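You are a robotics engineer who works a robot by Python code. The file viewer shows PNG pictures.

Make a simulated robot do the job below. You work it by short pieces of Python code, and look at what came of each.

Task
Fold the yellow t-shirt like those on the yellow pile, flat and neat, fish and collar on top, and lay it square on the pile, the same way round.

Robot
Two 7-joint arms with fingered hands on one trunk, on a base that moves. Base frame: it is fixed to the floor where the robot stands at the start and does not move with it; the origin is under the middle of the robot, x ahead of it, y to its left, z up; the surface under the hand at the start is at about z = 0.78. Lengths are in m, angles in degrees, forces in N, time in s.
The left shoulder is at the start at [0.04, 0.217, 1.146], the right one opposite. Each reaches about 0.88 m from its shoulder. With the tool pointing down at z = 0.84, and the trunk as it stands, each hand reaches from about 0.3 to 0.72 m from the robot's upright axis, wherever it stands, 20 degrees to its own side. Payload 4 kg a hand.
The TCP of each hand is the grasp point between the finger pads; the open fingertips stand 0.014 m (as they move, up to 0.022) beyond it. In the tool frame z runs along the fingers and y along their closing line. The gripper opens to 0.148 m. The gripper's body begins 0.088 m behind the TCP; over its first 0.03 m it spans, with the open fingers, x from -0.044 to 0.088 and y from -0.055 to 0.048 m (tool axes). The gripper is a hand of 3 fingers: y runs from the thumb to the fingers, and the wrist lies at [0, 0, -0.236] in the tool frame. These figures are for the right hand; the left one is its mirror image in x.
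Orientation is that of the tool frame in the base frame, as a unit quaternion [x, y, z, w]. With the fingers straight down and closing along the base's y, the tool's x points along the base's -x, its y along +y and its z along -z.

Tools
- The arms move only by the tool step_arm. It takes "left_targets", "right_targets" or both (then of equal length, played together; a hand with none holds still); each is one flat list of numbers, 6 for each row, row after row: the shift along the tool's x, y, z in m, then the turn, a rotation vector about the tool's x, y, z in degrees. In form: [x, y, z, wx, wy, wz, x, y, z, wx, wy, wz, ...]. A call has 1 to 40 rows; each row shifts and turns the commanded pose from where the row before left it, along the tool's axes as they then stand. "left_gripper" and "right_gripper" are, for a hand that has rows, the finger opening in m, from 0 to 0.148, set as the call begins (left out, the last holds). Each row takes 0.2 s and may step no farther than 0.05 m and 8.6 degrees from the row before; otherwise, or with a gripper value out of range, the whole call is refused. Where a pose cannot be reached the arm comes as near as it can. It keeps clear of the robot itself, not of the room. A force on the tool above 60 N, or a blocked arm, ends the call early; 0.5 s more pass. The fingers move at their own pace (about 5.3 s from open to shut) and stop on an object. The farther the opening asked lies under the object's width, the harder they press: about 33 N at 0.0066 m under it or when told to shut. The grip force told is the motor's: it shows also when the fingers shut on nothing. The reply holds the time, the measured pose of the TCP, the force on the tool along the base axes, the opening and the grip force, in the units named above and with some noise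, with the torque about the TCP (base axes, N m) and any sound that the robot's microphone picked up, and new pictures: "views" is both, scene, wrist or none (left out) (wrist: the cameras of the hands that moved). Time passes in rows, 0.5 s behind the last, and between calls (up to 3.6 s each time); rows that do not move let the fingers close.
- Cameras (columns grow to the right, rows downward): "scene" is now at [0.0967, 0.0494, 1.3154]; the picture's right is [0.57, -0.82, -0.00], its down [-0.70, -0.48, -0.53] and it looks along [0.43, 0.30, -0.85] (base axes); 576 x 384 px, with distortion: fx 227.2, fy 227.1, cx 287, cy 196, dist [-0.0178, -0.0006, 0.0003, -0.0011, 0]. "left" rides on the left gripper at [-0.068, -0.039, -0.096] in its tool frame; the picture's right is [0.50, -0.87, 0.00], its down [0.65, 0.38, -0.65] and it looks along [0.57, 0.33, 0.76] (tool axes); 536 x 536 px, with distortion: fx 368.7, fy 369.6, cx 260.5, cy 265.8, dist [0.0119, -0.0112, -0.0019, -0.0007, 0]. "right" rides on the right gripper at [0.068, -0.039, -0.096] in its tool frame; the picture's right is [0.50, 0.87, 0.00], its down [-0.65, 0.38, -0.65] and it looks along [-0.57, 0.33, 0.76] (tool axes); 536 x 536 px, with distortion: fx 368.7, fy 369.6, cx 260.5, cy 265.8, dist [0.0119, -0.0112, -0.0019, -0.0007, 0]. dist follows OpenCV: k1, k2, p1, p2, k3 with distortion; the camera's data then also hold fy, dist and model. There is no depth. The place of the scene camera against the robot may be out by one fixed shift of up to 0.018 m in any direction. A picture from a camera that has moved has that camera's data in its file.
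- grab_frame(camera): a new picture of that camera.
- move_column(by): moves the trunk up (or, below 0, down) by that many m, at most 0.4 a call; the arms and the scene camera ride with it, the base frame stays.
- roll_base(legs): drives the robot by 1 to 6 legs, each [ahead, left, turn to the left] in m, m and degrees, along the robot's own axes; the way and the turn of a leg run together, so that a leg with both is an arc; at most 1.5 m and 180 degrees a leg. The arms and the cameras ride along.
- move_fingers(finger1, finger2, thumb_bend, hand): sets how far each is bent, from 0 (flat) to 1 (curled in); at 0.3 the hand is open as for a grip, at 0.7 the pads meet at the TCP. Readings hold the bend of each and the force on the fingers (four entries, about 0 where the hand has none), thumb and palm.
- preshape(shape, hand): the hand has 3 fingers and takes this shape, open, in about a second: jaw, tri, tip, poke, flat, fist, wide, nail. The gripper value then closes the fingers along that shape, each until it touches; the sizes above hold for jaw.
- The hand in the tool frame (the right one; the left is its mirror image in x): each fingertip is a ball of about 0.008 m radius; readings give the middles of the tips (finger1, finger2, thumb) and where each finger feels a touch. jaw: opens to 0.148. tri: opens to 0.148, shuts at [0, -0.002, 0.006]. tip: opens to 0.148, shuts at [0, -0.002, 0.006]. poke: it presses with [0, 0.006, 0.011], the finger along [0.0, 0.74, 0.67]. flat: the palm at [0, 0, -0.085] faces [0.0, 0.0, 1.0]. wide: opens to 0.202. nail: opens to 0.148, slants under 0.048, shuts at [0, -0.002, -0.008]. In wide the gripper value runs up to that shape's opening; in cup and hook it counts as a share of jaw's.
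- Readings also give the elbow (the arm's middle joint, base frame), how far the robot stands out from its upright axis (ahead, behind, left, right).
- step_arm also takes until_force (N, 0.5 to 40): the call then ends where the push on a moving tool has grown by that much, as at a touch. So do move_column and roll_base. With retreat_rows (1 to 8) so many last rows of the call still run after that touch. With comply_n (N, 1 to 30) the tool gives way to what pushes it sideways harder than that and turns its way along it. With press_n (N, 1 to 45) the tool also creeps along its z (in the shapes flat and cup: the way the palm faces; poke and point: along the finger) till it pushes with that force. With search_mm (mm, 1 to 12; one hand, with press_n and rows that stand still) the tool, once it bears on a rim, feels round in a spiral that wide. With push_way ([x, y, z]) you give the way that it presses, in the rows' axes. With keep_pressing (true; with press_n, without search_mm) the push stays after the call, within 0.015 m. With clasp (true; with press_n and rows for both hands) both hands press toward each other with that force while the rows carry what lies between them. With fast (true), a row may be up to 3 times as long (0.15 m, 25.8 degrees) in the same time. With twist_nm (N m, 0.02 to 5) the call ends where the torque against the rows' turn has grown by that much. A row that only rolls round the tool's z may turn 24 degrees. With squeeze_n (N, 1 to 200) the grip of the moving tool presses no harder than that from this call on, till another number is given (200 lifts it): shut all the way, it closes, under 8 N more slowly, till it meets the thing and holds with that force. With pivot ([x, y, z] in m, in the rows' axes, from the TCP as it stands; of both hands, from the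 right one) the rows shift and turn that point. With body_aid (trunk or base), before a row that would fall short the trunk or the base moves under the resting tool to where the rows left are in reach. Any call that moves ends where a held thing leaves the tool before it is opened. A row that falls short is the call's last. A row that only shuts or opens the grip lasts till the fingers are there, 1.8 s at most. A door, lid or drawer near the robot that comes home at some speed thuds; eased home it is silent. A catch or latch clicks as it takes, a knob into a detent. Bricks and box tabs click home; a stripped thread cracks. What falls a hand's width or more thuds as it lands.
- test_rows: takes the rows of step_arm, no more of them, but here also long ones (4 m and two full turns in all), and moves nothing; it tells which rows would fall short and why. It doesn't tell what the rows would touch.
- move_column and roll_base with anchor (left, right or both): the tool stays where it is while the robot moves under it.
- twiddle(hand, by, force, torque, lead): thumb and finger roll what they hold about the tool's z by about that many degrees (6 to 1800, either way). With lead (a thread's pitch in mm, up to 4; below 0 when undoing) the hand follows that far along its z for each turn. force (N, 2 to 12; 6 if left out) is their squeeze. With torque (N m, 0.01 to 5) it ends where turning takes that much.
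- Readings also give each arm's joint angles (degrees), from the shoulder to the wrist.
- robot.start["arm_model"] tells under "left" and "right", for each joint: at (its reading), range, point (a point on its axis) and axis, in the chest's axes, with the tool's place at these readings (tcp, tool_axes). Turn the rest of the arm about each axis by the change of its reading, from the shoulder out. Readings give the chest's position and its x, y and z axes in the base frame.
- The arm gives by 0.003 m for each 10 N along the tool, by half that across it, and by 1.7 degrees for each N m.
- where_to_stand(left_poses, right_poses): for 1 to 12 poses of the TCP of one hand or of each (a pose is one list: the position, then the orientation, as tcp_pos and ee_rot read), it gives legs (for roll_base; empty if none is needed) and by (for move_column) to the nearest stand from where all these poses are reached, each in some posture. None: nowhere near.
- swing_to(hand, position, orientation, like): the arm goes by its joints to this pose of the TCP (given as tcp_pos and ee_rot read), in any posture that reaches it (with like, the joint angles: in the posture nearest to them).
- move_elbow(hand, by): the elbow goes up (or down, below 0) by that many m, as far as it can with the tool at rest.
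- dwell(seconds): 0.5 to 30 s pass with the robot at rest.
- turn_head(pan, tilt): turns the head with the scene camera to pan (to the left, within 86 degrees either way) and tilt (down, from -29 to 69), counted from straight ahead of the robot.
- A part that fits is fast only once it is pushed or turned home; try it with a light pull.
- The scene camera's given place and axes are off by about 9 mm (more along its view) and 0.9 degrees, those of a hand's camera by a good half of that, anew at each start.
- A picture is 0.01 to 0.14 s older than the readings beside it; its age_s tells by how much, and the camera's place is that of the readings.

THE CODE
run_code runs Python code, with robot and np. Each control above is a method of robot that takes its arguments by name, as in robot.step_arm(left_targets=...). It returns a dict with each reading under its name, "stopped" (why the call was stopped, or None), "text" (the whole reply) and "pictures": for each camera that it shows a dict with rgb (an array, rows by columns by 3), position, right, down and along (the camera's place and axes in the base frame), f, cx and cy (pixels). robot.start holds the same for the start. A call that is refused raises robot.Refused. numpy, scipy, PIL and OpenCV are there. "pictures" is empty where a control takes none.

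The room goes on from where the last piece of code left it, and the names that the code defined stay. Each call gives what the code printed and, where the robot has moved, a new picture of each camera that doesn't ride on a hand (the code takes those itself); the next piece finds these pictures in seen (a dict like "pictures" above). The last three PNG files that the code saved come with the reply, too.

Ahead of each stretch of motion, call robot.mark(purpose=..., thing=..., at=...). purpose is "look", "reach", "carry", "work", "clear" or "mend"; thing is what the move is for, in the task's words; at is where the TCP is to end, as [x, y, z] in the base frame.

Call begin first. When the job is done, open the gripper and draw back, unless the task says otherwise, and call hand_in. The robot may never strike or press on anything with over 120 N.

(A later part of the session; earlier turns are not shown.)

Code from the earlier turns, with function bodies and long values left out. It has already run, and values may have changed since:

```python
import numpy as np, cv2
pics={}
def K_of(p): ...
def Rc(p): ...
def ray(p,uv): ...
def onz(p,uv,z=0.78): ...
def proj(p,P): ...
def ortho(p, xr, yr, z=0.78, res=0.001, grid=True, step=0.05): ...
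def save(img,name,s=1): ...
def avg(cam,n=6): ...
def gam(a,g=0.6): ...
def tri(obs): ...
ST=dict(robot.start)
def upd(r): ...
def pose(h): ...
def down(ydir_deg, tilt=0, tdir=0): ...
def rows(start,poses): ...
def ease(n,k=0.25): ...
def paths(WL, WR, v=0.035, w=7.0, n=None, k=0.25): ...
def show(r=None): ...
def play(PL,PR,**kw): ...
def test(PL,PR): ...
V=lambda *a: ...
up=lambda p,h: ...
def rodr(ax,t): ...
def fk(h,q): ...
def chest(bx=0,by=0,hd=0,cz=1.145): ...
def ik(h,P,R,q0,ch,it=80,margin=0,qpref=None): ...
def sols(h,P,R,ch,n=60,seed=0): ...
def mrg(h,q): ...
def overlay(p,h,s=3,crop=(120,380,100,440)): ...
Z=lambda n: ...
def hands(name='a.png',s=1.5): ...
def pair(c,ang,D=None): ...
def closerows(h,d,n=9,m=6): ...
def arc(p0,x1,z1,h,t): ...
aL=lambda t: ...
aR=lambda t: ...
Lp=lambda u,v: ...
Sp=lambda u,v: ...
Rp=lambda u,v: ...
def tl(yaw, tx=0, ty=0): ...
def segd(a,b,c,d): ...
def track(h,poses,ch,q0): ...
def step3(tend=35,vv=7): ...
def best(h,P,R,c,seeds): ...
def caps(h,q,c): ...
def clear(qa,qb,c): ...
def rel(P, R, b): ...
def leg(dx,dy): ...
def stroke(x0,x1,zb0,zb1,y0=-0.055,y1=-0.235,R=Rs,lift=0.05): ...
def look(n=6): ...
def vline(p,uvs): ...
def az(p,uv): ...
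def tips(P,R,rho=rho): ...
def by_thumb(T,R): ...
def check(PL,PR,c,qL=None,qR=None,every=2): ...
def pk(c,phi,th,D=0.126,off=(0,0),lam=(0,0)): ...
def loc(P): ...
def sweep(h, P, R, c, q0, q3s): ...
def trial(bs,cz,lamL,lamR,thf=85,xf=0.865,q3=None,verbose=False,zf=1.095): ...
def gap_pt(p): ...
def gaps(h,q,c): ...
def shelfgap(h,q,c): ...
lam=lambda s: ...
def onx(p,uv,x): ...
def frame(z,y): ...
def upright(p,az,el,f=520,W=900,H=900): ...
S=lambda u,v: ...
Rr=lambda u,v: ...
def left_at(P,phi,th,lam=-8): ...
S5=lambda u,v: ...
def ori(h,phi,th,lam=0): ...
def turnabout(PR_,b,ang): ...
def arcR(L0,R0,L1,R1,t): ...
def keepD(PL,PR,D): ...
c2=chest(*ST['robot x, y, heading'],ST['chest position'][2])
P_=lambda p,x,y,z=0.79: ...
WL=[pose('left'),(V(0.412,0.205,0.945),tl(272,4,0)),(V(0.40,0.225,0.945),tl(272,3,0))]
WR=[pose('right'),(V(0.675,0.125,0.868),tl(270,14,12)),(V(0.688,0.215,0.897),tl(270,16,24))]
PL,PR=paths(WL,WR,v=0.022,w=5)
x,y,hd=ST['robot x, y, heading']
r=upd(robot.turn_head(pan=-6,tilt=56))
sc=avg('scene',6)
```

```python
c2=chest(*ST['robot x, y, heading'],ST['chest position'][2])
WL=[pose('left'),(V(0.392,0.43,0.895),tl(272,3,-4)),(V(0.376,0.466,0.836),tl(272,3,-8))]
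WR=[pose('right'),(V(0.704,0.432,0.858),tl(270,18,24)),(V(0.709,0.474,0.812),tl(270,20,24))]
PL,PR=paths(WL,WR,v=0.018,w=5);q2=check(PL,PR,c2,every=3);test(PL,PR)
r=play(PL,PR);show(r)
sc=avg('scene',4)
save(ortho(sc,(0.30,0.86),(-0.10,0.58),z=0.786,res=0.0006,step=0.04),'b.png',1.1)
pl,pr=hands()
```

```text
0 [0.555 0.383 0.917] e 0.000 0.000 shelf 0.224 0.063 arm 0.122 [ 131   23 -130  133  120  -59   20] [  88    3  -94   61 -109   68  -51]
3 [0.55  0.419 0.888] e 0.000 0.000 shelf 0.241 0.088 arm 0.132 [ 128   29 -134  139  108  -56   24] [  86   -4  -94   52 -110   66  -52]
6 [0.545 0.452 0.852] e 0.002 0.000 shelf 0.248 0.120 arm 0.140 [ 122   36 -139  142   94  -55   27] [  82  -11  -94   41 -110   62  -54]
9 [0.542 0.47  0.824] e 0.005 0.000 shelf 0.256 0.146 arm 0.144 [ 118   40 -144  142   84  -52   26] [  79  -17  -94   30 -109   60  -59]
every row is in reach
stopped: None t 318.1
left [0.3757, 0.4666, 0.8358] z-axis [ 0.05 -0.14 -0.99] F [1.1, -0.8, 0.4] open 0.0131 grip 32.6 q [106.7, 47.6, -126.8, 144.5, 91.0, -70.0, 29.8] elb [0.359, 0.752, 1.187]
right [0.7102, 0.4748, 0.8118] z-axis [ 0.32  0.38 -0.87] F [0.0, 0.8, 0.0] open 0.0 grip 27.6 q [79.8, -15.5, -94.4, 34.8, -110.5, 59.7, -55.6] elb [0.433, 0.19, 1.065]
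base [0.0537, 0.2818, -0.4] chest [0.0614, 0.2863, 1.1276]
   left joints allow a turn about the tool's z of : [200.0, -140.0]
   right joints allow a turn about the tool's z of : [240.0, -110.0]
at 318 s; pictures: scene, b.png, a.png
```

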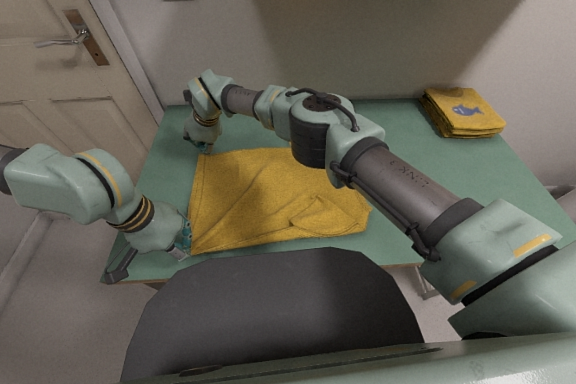

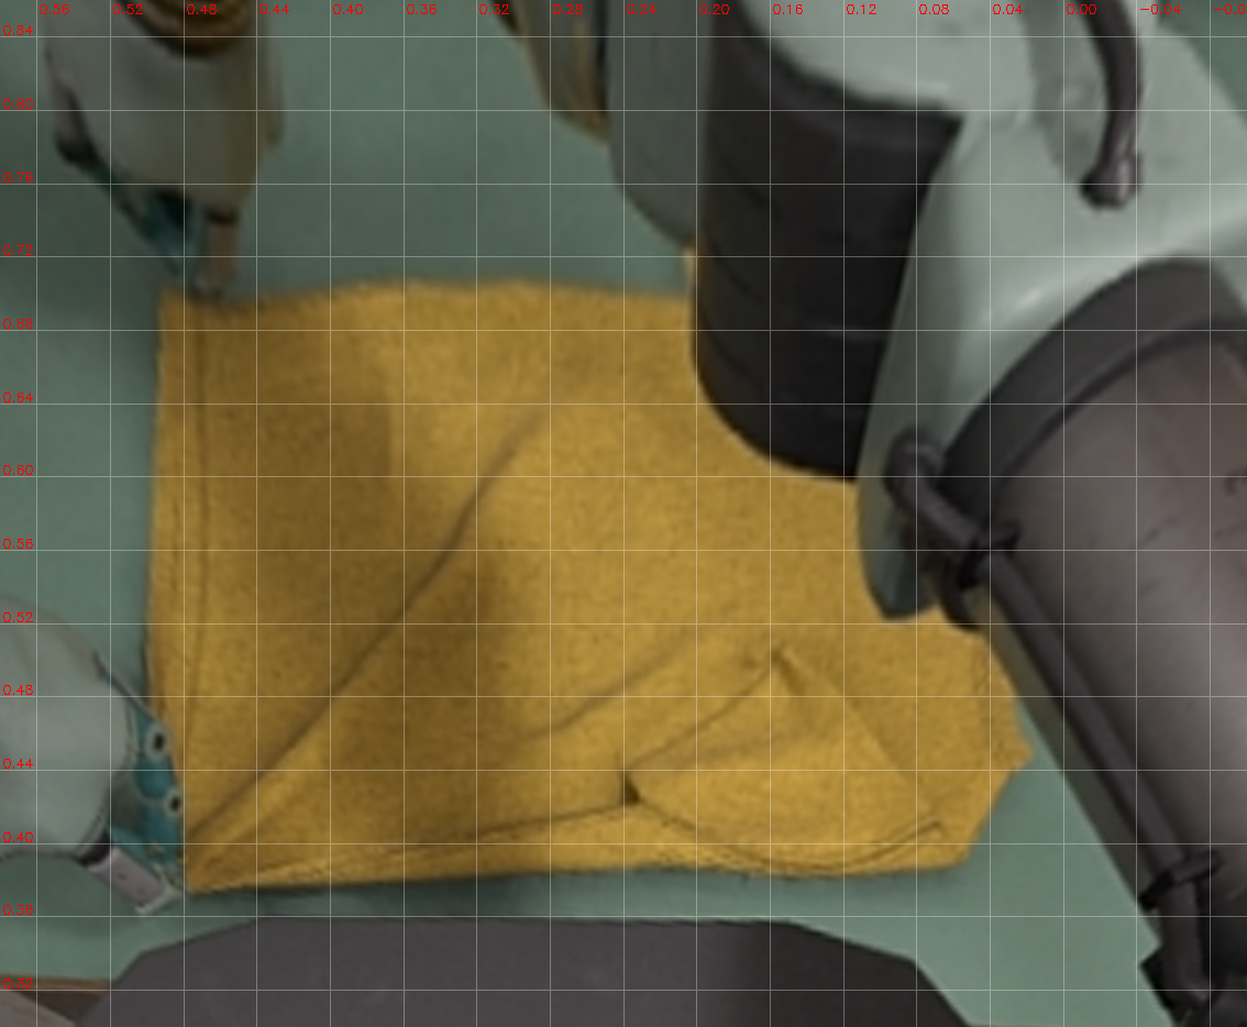

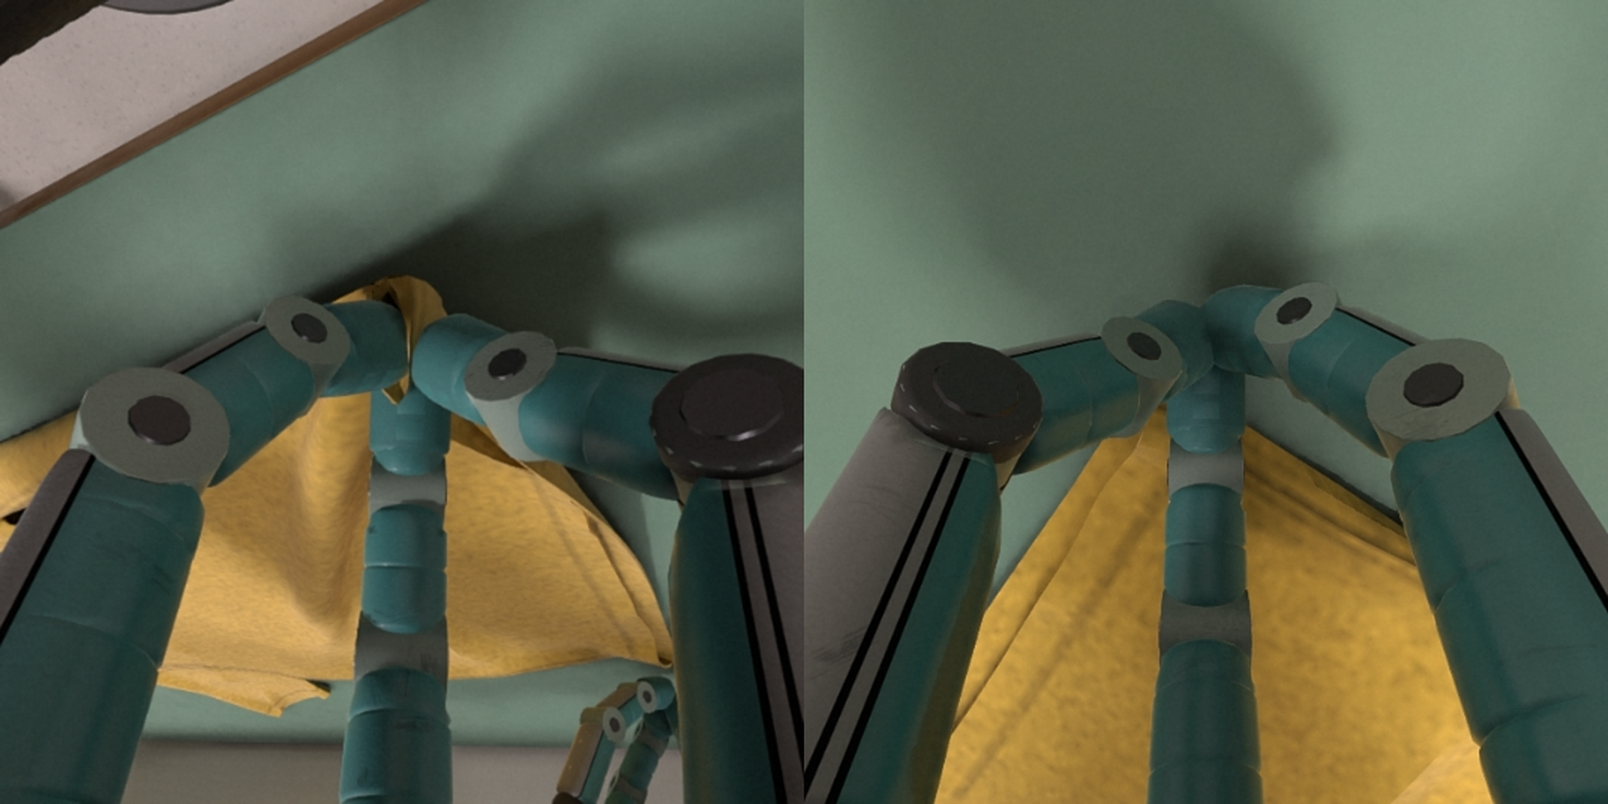

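```python
robot.mark(purpose='reach',thing='yellow t-shirt: tip of the near sleeve',at=[0.497,0.158,0.805])
WR=[pose('right'),(V(0.69,0.45,0.855),tl(270,16,20)),(V(0.59,0.27,0.885),tl(270,6,8)),(V(0.505,0.16,0.875),tl(270,0,0))]
_,PR=paths(None,WR,v=0.04,w=7);q2=check([pose('left')]*len(PR),PR,c2,every=4);test(None,PR)
r=play(None,PR,right_gripper=0.034);show(r)
sc=avg('scene',6);pr=avg('right',5);pics['s31']=sc;pics['r31']=pr
save(ortho(sc,(0.30,0.86),(-0.10,0.58),z=0.786,res=0.0006,step=0.04),'b.png',1.1)
save(np.hstack([cv2.resize(gam(pr['rgb'],0.8),(800,800)),gam(ortho(pr,(0.36,0.60),(0.0,0.28),z=0.79,res=0.0003,step=0.02),0.8)[:800]]),'a.png',1)
```

```text
0 [0.54  0.468 0.831] e 0.005 0.000 shelf 0.274 0.131 arm 0.141 [ 107   48 -128  142   93  -68   25] [  81  -16  -94   34 -109   62  -57]
4 [0.513 0.423 0.855] e 0.005 0.000 shelf 0.270 0.080 arm 0.146 [ 109   47 -131  142   91  -65   25] [  91    1  -99   67 -111   76  -45]
8 [0.473 0.355 0.86 ] e 0.005 0.000 shelf 0.266 0.096 arm 0.189 [ 112   45 -134  142   90  -62   25] [  98   20 -104   95 -111   85  -41]
12 [0.44  0.313 0.855] e 0.005 0.000 shelf 0.262 0.135 arm 0.217 [ 114   43 -138  142   88  -58   25] [ 100   30 -108  111 -112   89  -38]
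every row is in reach
stopped: None t 322.4
left [0.3758, 0.4662, 0.8357] z-axis [ 0.05 -0.14 -0.99] F [0.8, -0.6, 0.3] open 0.0131 grip 32.9 q [106.6, 47.8, -126.8, 144.4, 91.0, -70.0, 29.5] elb [0.358, 0.753, 1.186]
right [0.5045, 0.1593, 0.8737] z-axis [ 0.    0.01 -1.  ] F [0.3, 0.6, 0.0] open 0.035 grip 0.0 q [101.4, 31.0, -108.8, 112.0, -111.5, 88.0, -37.4] elb [0.415, -0.1, 1.184]
base [0.0537, 0.2819, -0.4] chest [0.061, 0.2848, 1.1276]
   right joints allow a turn about the tool's z of : [240.0, -130.0]
at 322 s; pictures: scene, b.png, a.png
```

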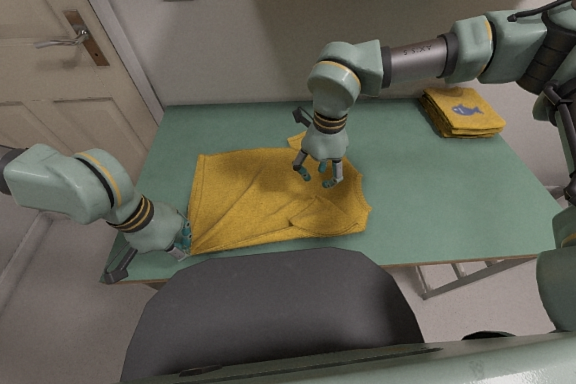

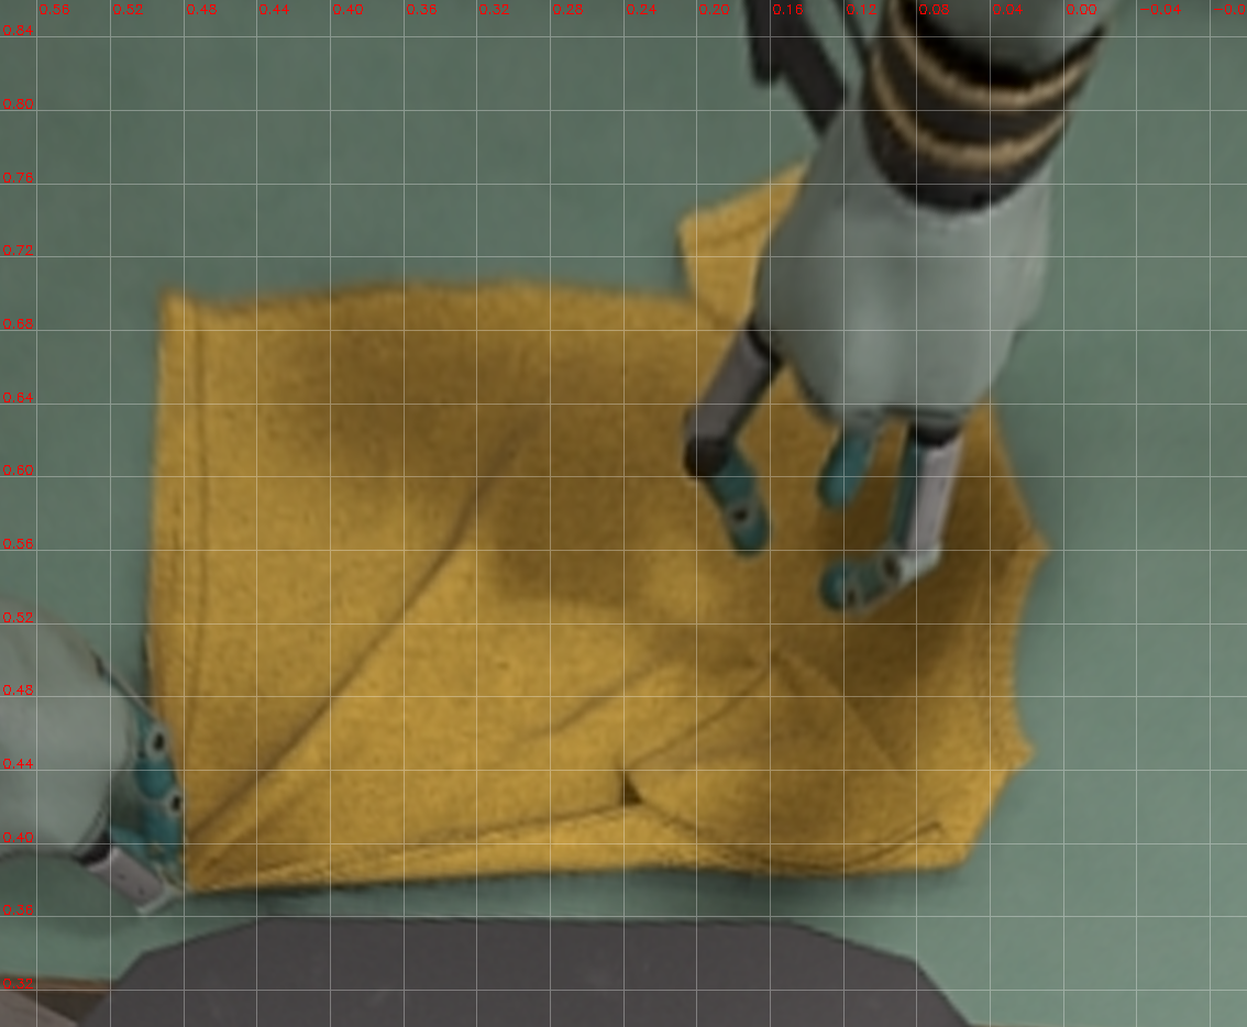

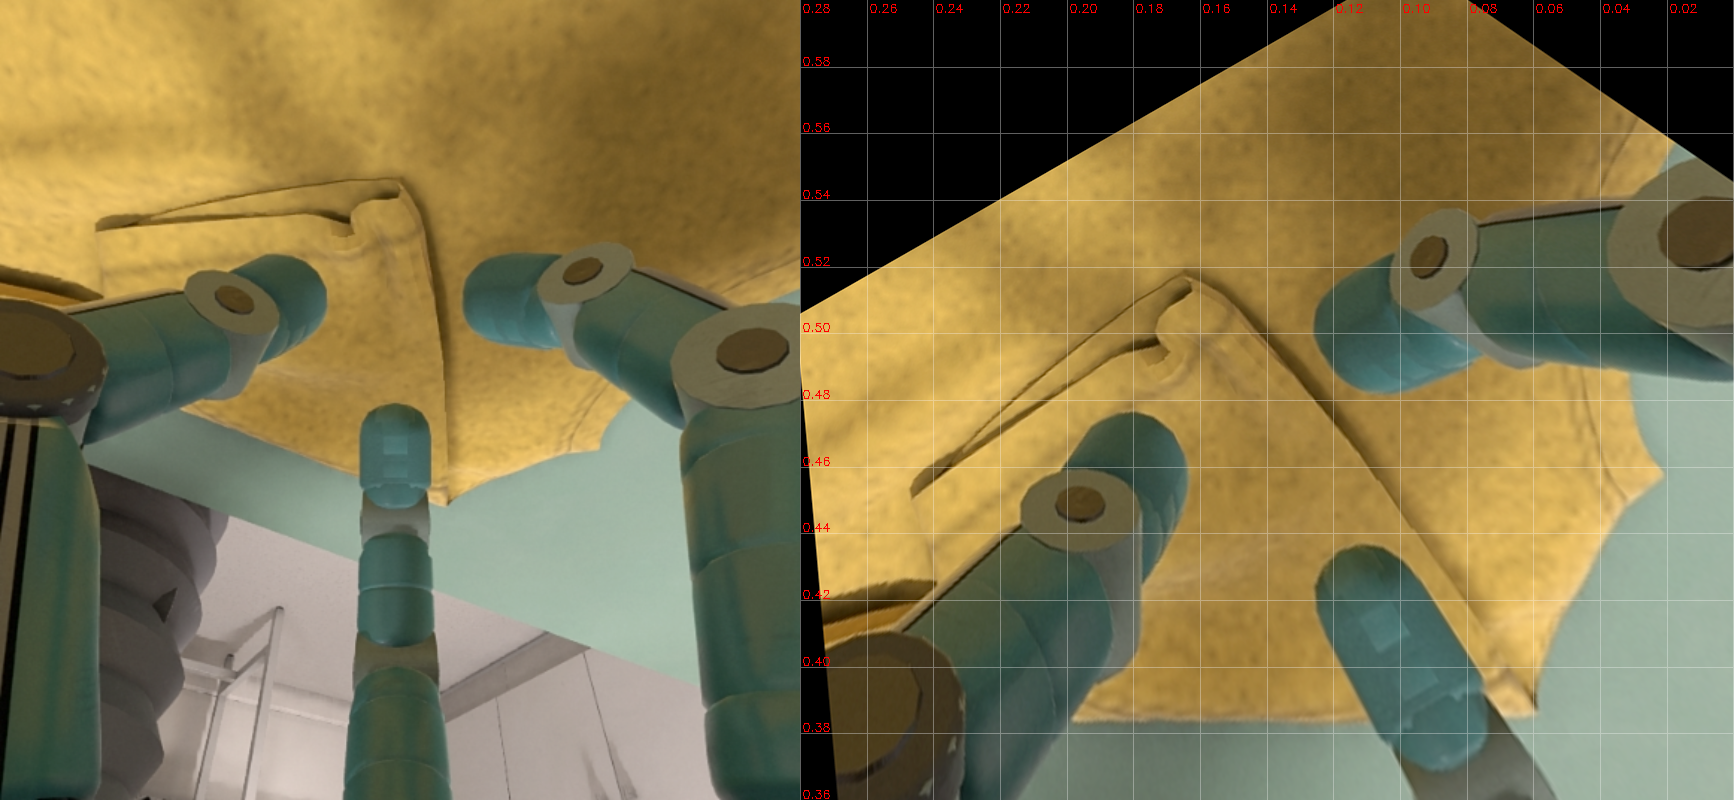

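```python
print(ST['right_fingertips'],ST['right_bend'])
print(robot.start['right_fingertips'])
print('ruck',tri([(pr,(375/1.4925,205/1.4925)),(sc,P_(sc,0.497,0.158,0.786))]))
print('table corner',onz(sc,(250/2.5,706/2.5),0.7805))
save(gam(pr['rgb'][90:230,170:320],0.8),'a.png',7)
```

```text
[[0.0218, 0.0128, 0.0056], [-0.0216, 0.0123, 0.0057], [0.0004, -0.0253, 0.0062]] [0.61, 0.6, 0.6]
[[0.0712, 0.0406, 0.0069], [-0.0707, 0.0412, 0.0055], [-0.0007, -0.0815, 0.0054]]
ruck (array([0.50189812, 0.16086593, 0.77786406]), [array([7.1, 5.2]), array([-1.7,  0.2])])
table corner [[0.33320499 0.67246979 0.7805    ]]
at 322 s; pictures: a.png
```

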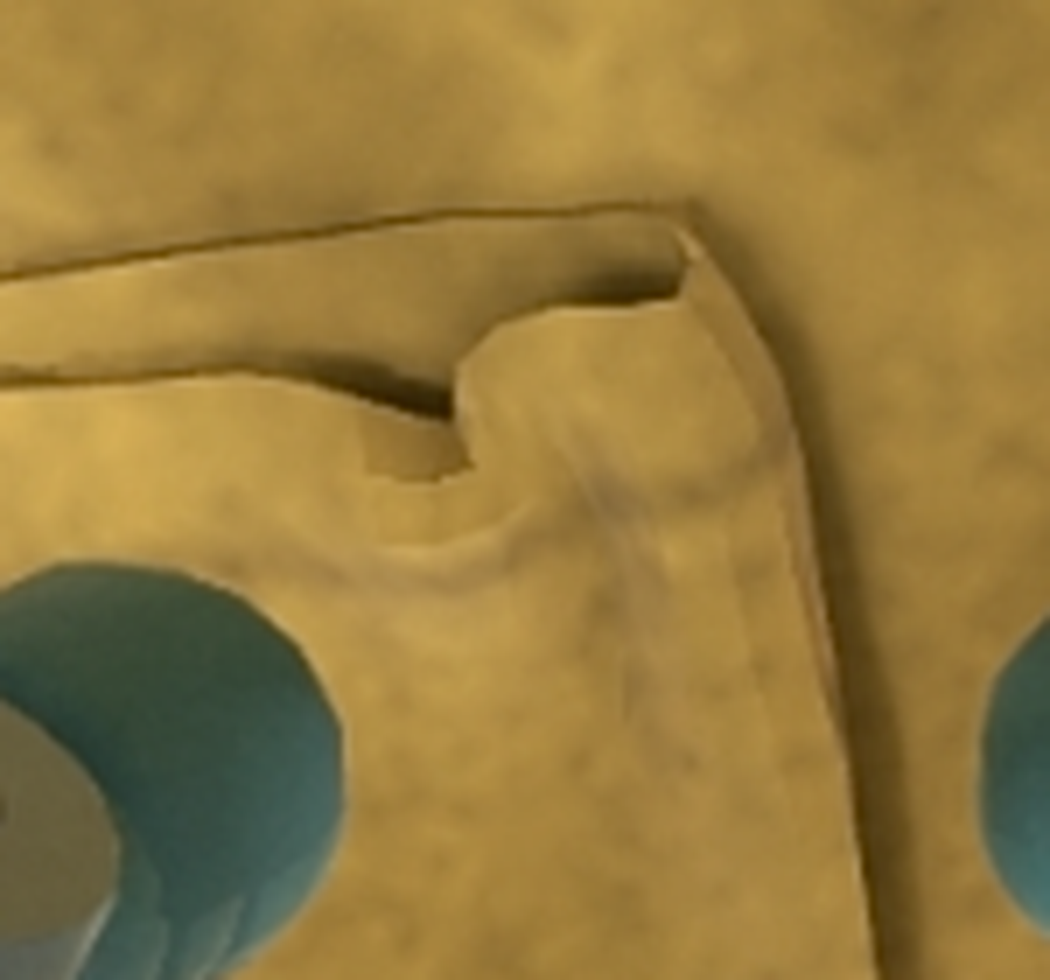

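```python
RS=tl(270,0,0);GR=V(0.498,0.158,0.8028)
_,PR=paths(None,[pose('right'),(GR,RS)],n=5,k=0.35)
r=play(None,PR)
r=upd(robot.step_arm(right_targets=Z(8),right_gripper=0.0));print(ST['right_fingertips'],ST['right_contact_force'],ST['right_tcp_pos'])
a=avg('right',2)
robot.mark(purpose='work',thing='yellow t-shirt: fold the near side over the back',at=[0.585,0.135,0.82])
_,PR=paths(None,[pose('right'),(V(0.492,0.156,0.838),RS)],n=4)
r=play(None,PR);show(r)
pr=avg('right',3);sc=avg('scene',4)
save(np.hstack([gam(a['rgb'],0.8),gam(pr['rgb'],0.8)]),'a.png',1.6)
save(gam(sc['rgb'][140:260,250:400],0.8),'b.png',8)
```

```text
[[0.0043, 0.0033, 0.0082], [-0.004, 0.003, 0.008], [-0.0002, -0.0045, 0.0077]] [0.2, 0.3, -0.2] [0.4977, 0.1578, 0.8028]
stopped: None t 328.7
left [0.3759, 0.4662, 0.8357] z-axis [ 0.05 -0.14 -0.99] F [0.8, -0.9, 0.7] open 0.0131 grip 33.1 q [106.6, 47.9, -126.8, 144.4, 91.0, -69.9, 29.5] elb [0.358, 0.753, 1.186]
right [0.4925, 0.1559, 0.8376] z-axis [-0.  0. -1.] F [0.3, 0.1, -0.3] open 0.0 grip 15.4 q [97.6, 31.2, -110.6, 114.0, -115.8, 85.7, -33.5] elb [0.418, -0.101, 1.161]
base [0.0537, 0.2819, -0.4] chest [0.061, 0.2848, 1.1276]
   right joints allow a turn about the tool's z of : [240.0, -140.0]
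at 329 s; pictures: scene, a.png, b.png
```

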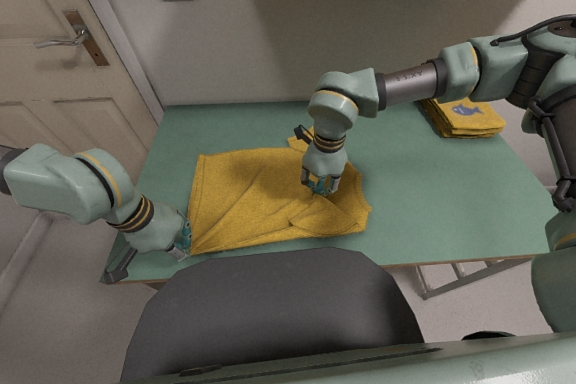

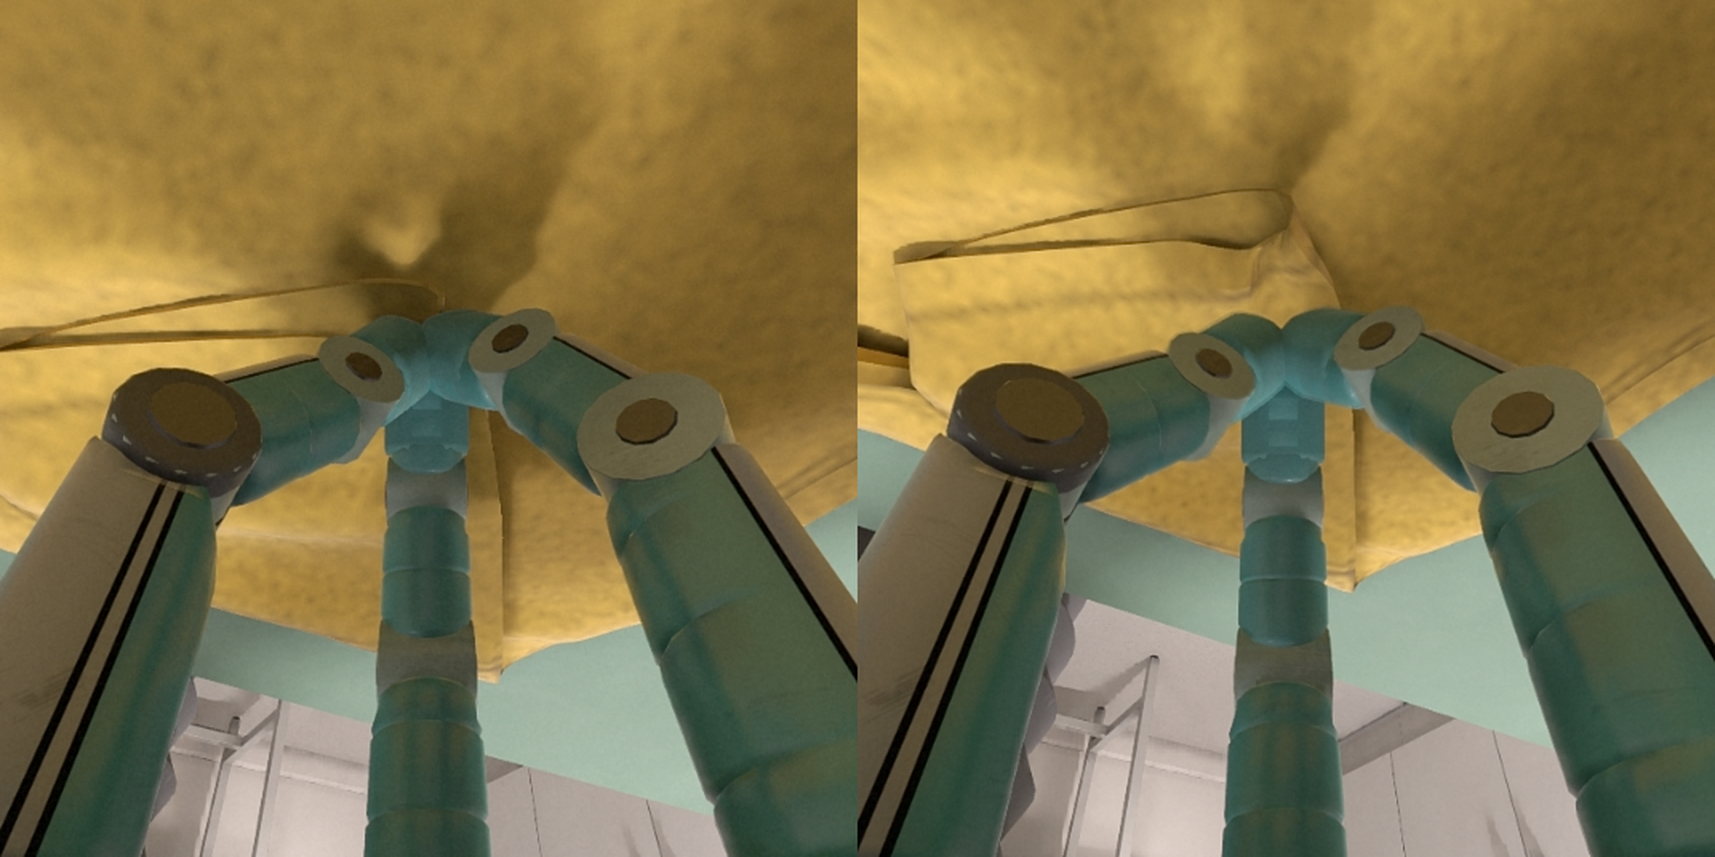

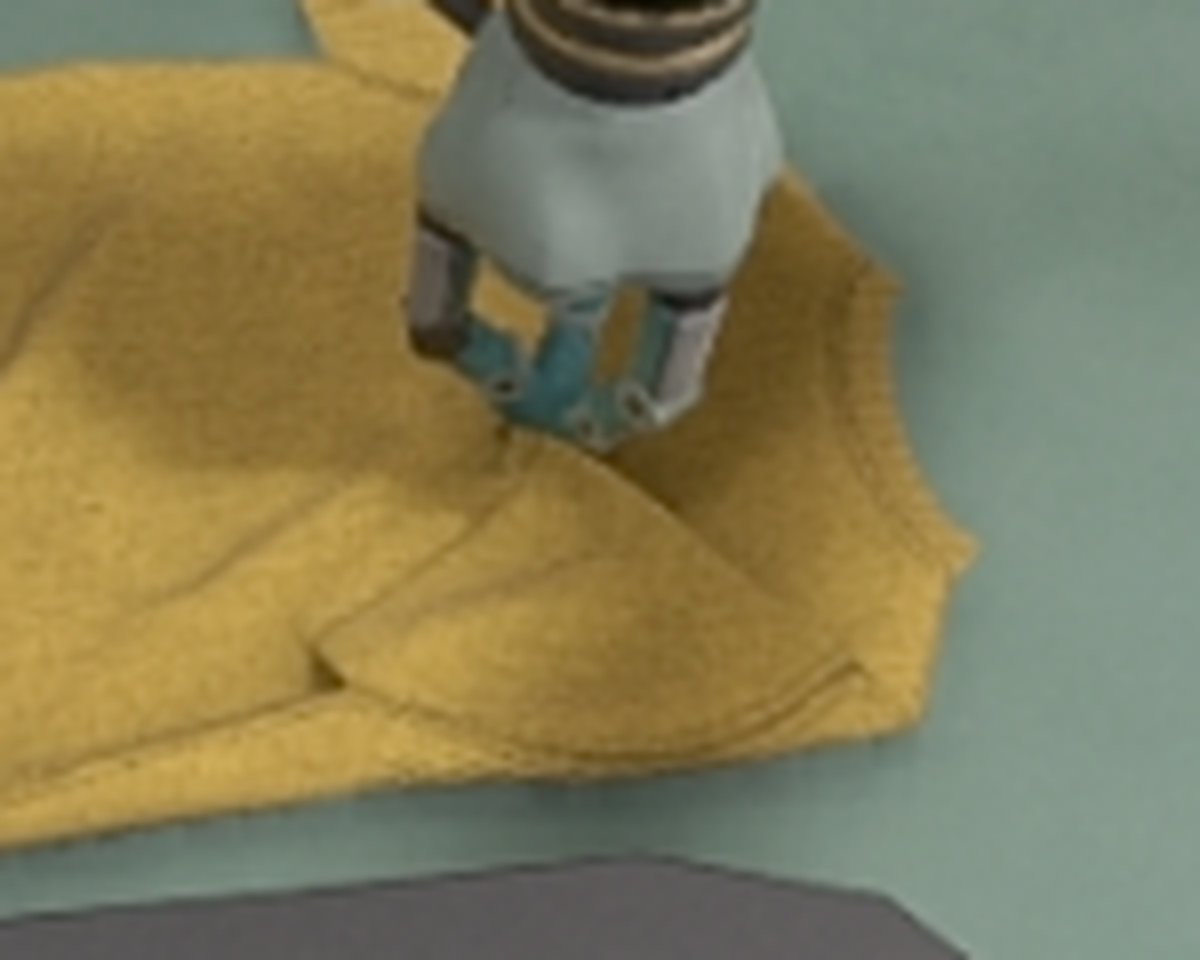

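```python
robot.mark(purpose='mend',thing='yellow t-shirt: tip of the near sleeve',at=[0.487,0.16,0.80])
GR=V(0.487,0.159,0.7995)
_,PR=paths(None,[pose('right'),(up(GR,0.02),RS)],n=6)
_,P2=paths(None,[PR[-1],(GR,RS)],n=4,k=0.4)
r=play(None,PR+P2,right_gripper=0.046);print(ST['right_opening'],ST['right_contact_force'])
r=upd(robot.step_arm(right_targets=Z(10),right_gripper=0.0));print(ST['right_fingertips'],ST['right_contact_force'],ST['right_tcp_pos'])
a=avg('right',2)
robot.mark(purpose='work',thing='yellow t-shirt: fold the near side over the back',at=[0.575,0.135,0.82])
_,PR=paths(None,[pose('right'),(V(0.485,0.157,0.835),RS)],n=4)
r=play(None,PR);show(r)
pr=avg('right',3);sc=avg('scene',4)
save(np.hstack([gam(a['rgb'],0.8),gam(pr['rgb'],0.8)]),'a.png',1.6)
save(gam(sc['rgb'][140:260,250:400],0.8),'b.png',8)
```

```text
0.0461 [0.3, -0.1, 0.6]
[[0.0066, 0.0049, 0.0068], [-0.0062, 0.0039, 0.0065], [-0.0001, -0.0082, 0.007]] [-0.4, -0.2, 2.1] [0.4871, 0.1591, 0.8004]
stopped: None t 336.9
left [0.3758, 0.4662, 0.8357] z-axis [ 0.05 -0.14 -0.99] F [0.6, -0.3, 0.4] open 0.0131 grip 32.5 q [106.6, 47.9, -126.8, 144.4, 91.0, -69.9, 29.5] elb [0.358, 0.753, 1.186]
right [0.4848, 0.1563, 0.834] z-axis [ 0. -0. -1.] F [-0.3, 0.2, -0.1] open 0.0 grip 33.2 q [97.2, 31.4, -110.7, 115.7, -117.1, 85.7, -31.9] elb [0.418, -0.102, 1.159]
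base [0.0537, 0.2819, -0.4] chest [0.061, 0.2848, 1.1276]
   right joints allow a turn about the tool's z of : [240.0, -140.0]
at 337 s; pictures: scene, a.png, b.png
```

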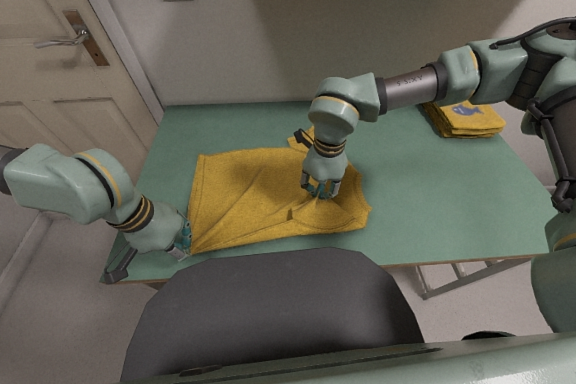

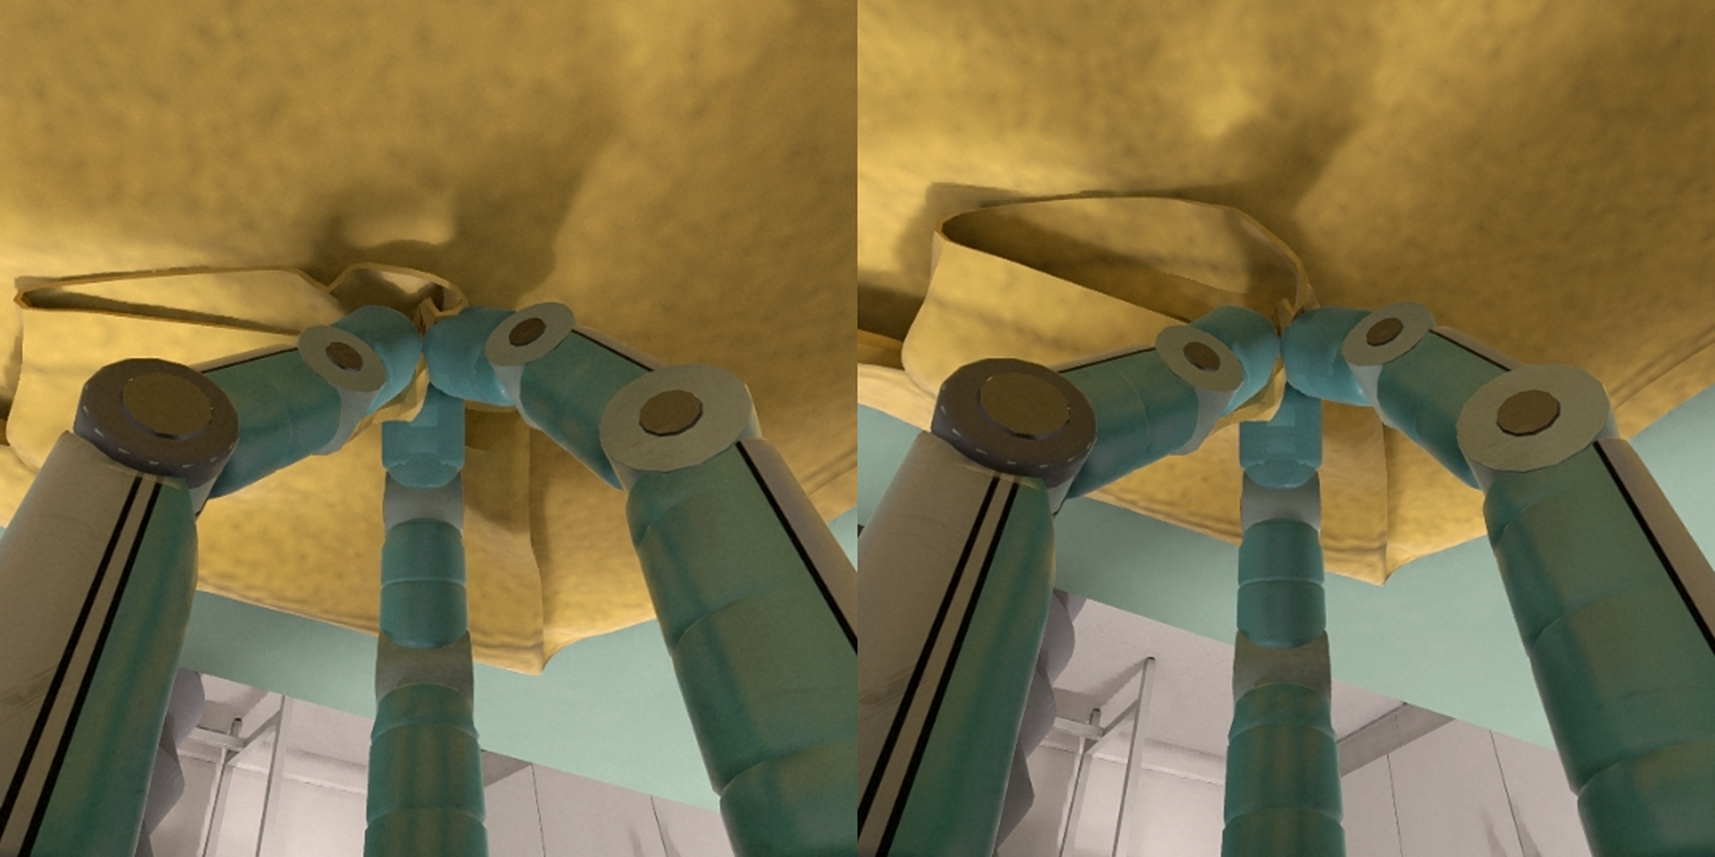

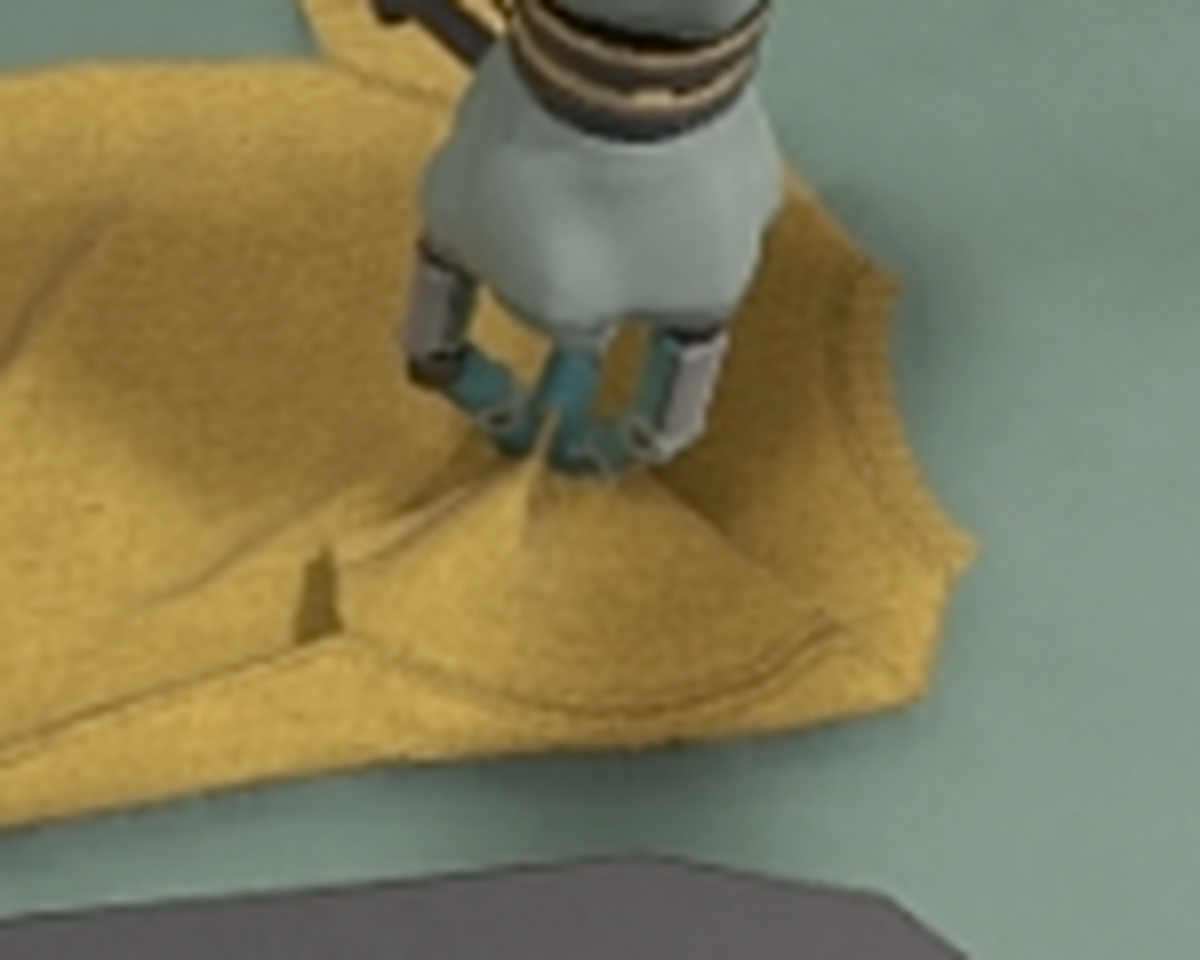

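```python
WL=[pose('left'),(V(0.41,0.478,0.834),tl(272,0,-7)),(V(0.452,0.484,0.83),tl(272,-6,-5)),(V(0.484,0.485,0.818),tl(272,-12,-4))]
WR=[pose('right'),(V(0.493,0.154,0.833),RS),(V(0.508,0.151,0.826),tl(270,-3,0)),(V(0.522,0.149,0.816),tl(270,-6,0))]
PL,PR=paths(WL,WR,v=0.014,w=5);q2=check(PL,PR,c2,every=4)
r=play(PL,PR);show(r)
sc=avg('scene',6)
save(ortho(sc,(0.34,0.76),(-0.04,0.56),z=0.786,res=0.0005,step=0.02),'b.png',1.1)
pl,pr=hands()
```

```text
0 [0.433 0.312 0.835] e 0.000 0.000 shelf 0.275 0.165 arm 0.212 [ 107   48 -127  142   93  -69   25] [  97   31 -111  114 -117   86  -33]
4 [0.465 0.317 0.832] e 0.000 0.000 shelf 0.229 0.160 arm 0.209 [ 107   46 -127  127  109  -68    7] [  96   30 -111  110 -114   85  -37]
8 [0.499 0.317 0.819] e 0.000 0.000 shelf 0.174 0.148 arm 0.203 [ 104   40 -126  108  127  -74   -9] [  94   29 -111  101 -109   86  -46]
9 [0.503 0.317 0.817] e 0.000 0.000 shelf 0.171 0.147 arm 0.202 [ 103   39 -126  105  128  -75  -11] [  94   28 -111   99 -108   86  -47]
stopped: None t 339.4
left [0.4836, 0.4845, 0.8191] z-axis [-0.2  -0.08 -0.98] F [0.4, -0.5, 0.3] open 0.0131 grip 33.0 q [103.6, 39.6, -125.0, 107.5, 127.4, -75.0, -8.5] elb [0.393, 0.712, 1.181]
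right [0.5217, 0.1494, 0.8161] z-axis [-0.1   0.01 -0.99] F [0.5, 0.2, -0.2] open 0.0 grip 32.3 q [94.7, 29.1, -111.0, 100.9, -108.7, 86.2, -46.2] elb [0.425, -0.089, 1.145]
base [0.0537, 0.2819, -0.4] chest [0.0617, 0.2847, 1.1276]
   left joints allow a turn about the tool's z of : [210.0, -190.0]
   right joints allow a turn about the tool's z of : [250.0, -120.0]
at 340 s; pictures: scene, b.png, a.png
```

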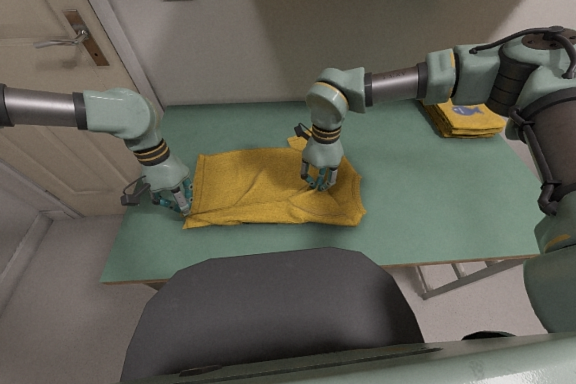

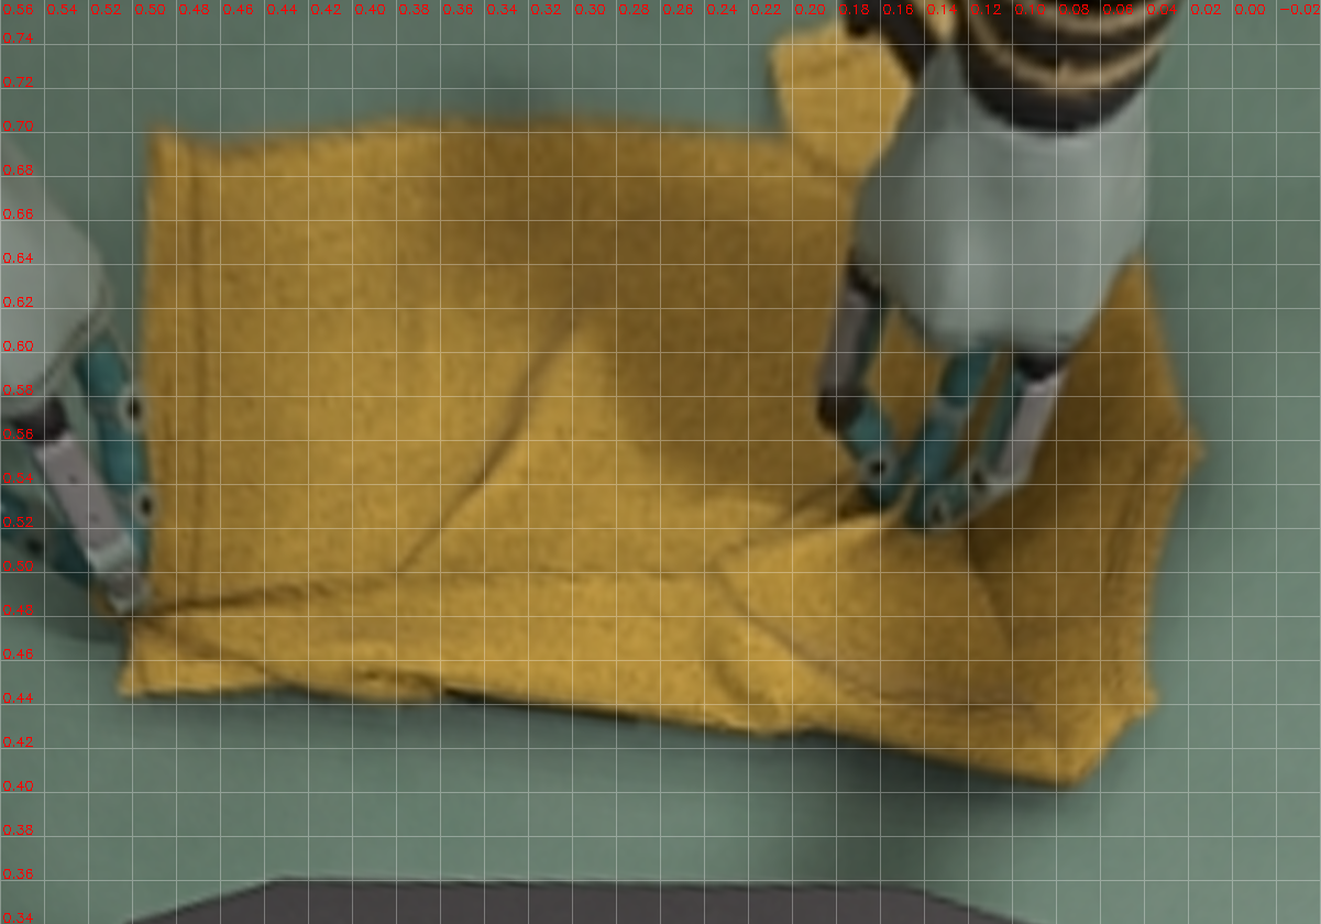

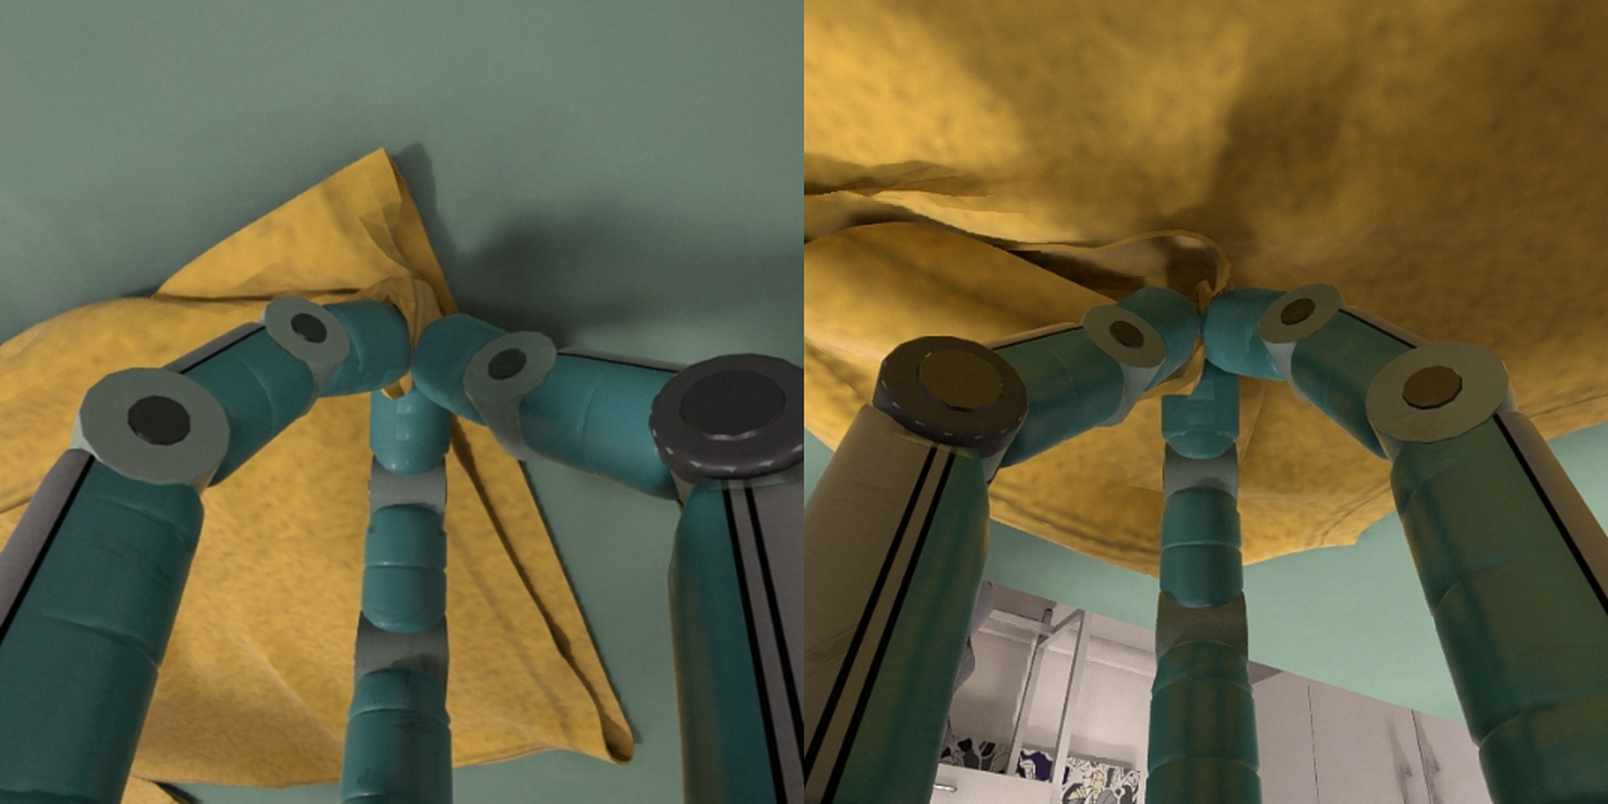

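```python
WL=[pose('left'),(V(0.462,0.478,0.832),tl(272,-12,-4)),(V(0.448,0.474,0.828),tl(272,-14,-4)),(V(0.462,0.472,0.813),tl(272,-16,-4))]
WR=[pose('right'),(V(0.522,0.144,0.817),tl(270,-6,0)),(V(0.523,0.139,0.815),tl(270,-7,0)),(V(0.527,0.136,0.811),tl(270,-8,0))]
PL,PR=paths(WL,WR,v=0.012,w=5)
r=play(PL,PR)
robot.mark(purpose='clear',thing='yellow t-shirt: let go of the near fold',at=[0.527,0.136,0.85])
r=upd(robot.step_arm(left_targets=Z(7),right_targets=Z(7),left_gripper=0.036,right_gripper=0.036));show(r)
sc=avg('scene',6)
save(ortho(sc,(0.34,0.76),(-0.04,0.56),z=0.786,res=0.0005,step=0.02),'b.png',1.1)
pl,pr=hands()
```

```text
stopped: None t 344.1
left [0.4624, 0.4728, 0.8125] z-axis [-0.28 -0.06 -0.96] F [0.2, -0.1, 0.2] open 0.035 grip 0.0 q [102.4, 37.2, -125.4, 107.7, 130.8, -76.5, -7.3] elb [0.402, 0.699, 1.177]
right [0.5279, 0.136, 0.8108] z-axis [-0.14 -0.   -0.99] F [0.0, 0.4, 0.1] open 0.0355 grip 0.0 q [94.3, 29.5, -111.9, 97.5, -106.8, 87.1, -51.4] elb [0.424, -0.091, 1.142]
base [0.0537, 0.2819, -0.4] chest [0.0616, 0.2846, 1.1276]
   left_mean force : [0.31, -0.12, 0.23]
   right_mean force : [0.06, 0.37, -0.15]
   left joints allow a turn about the tool's z of : [220.0, -190.0]
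   right joints allow a turn about the tool's z of : [250.0, -120.0]
at 344 s; pictures: scene, b.png, a.png
```

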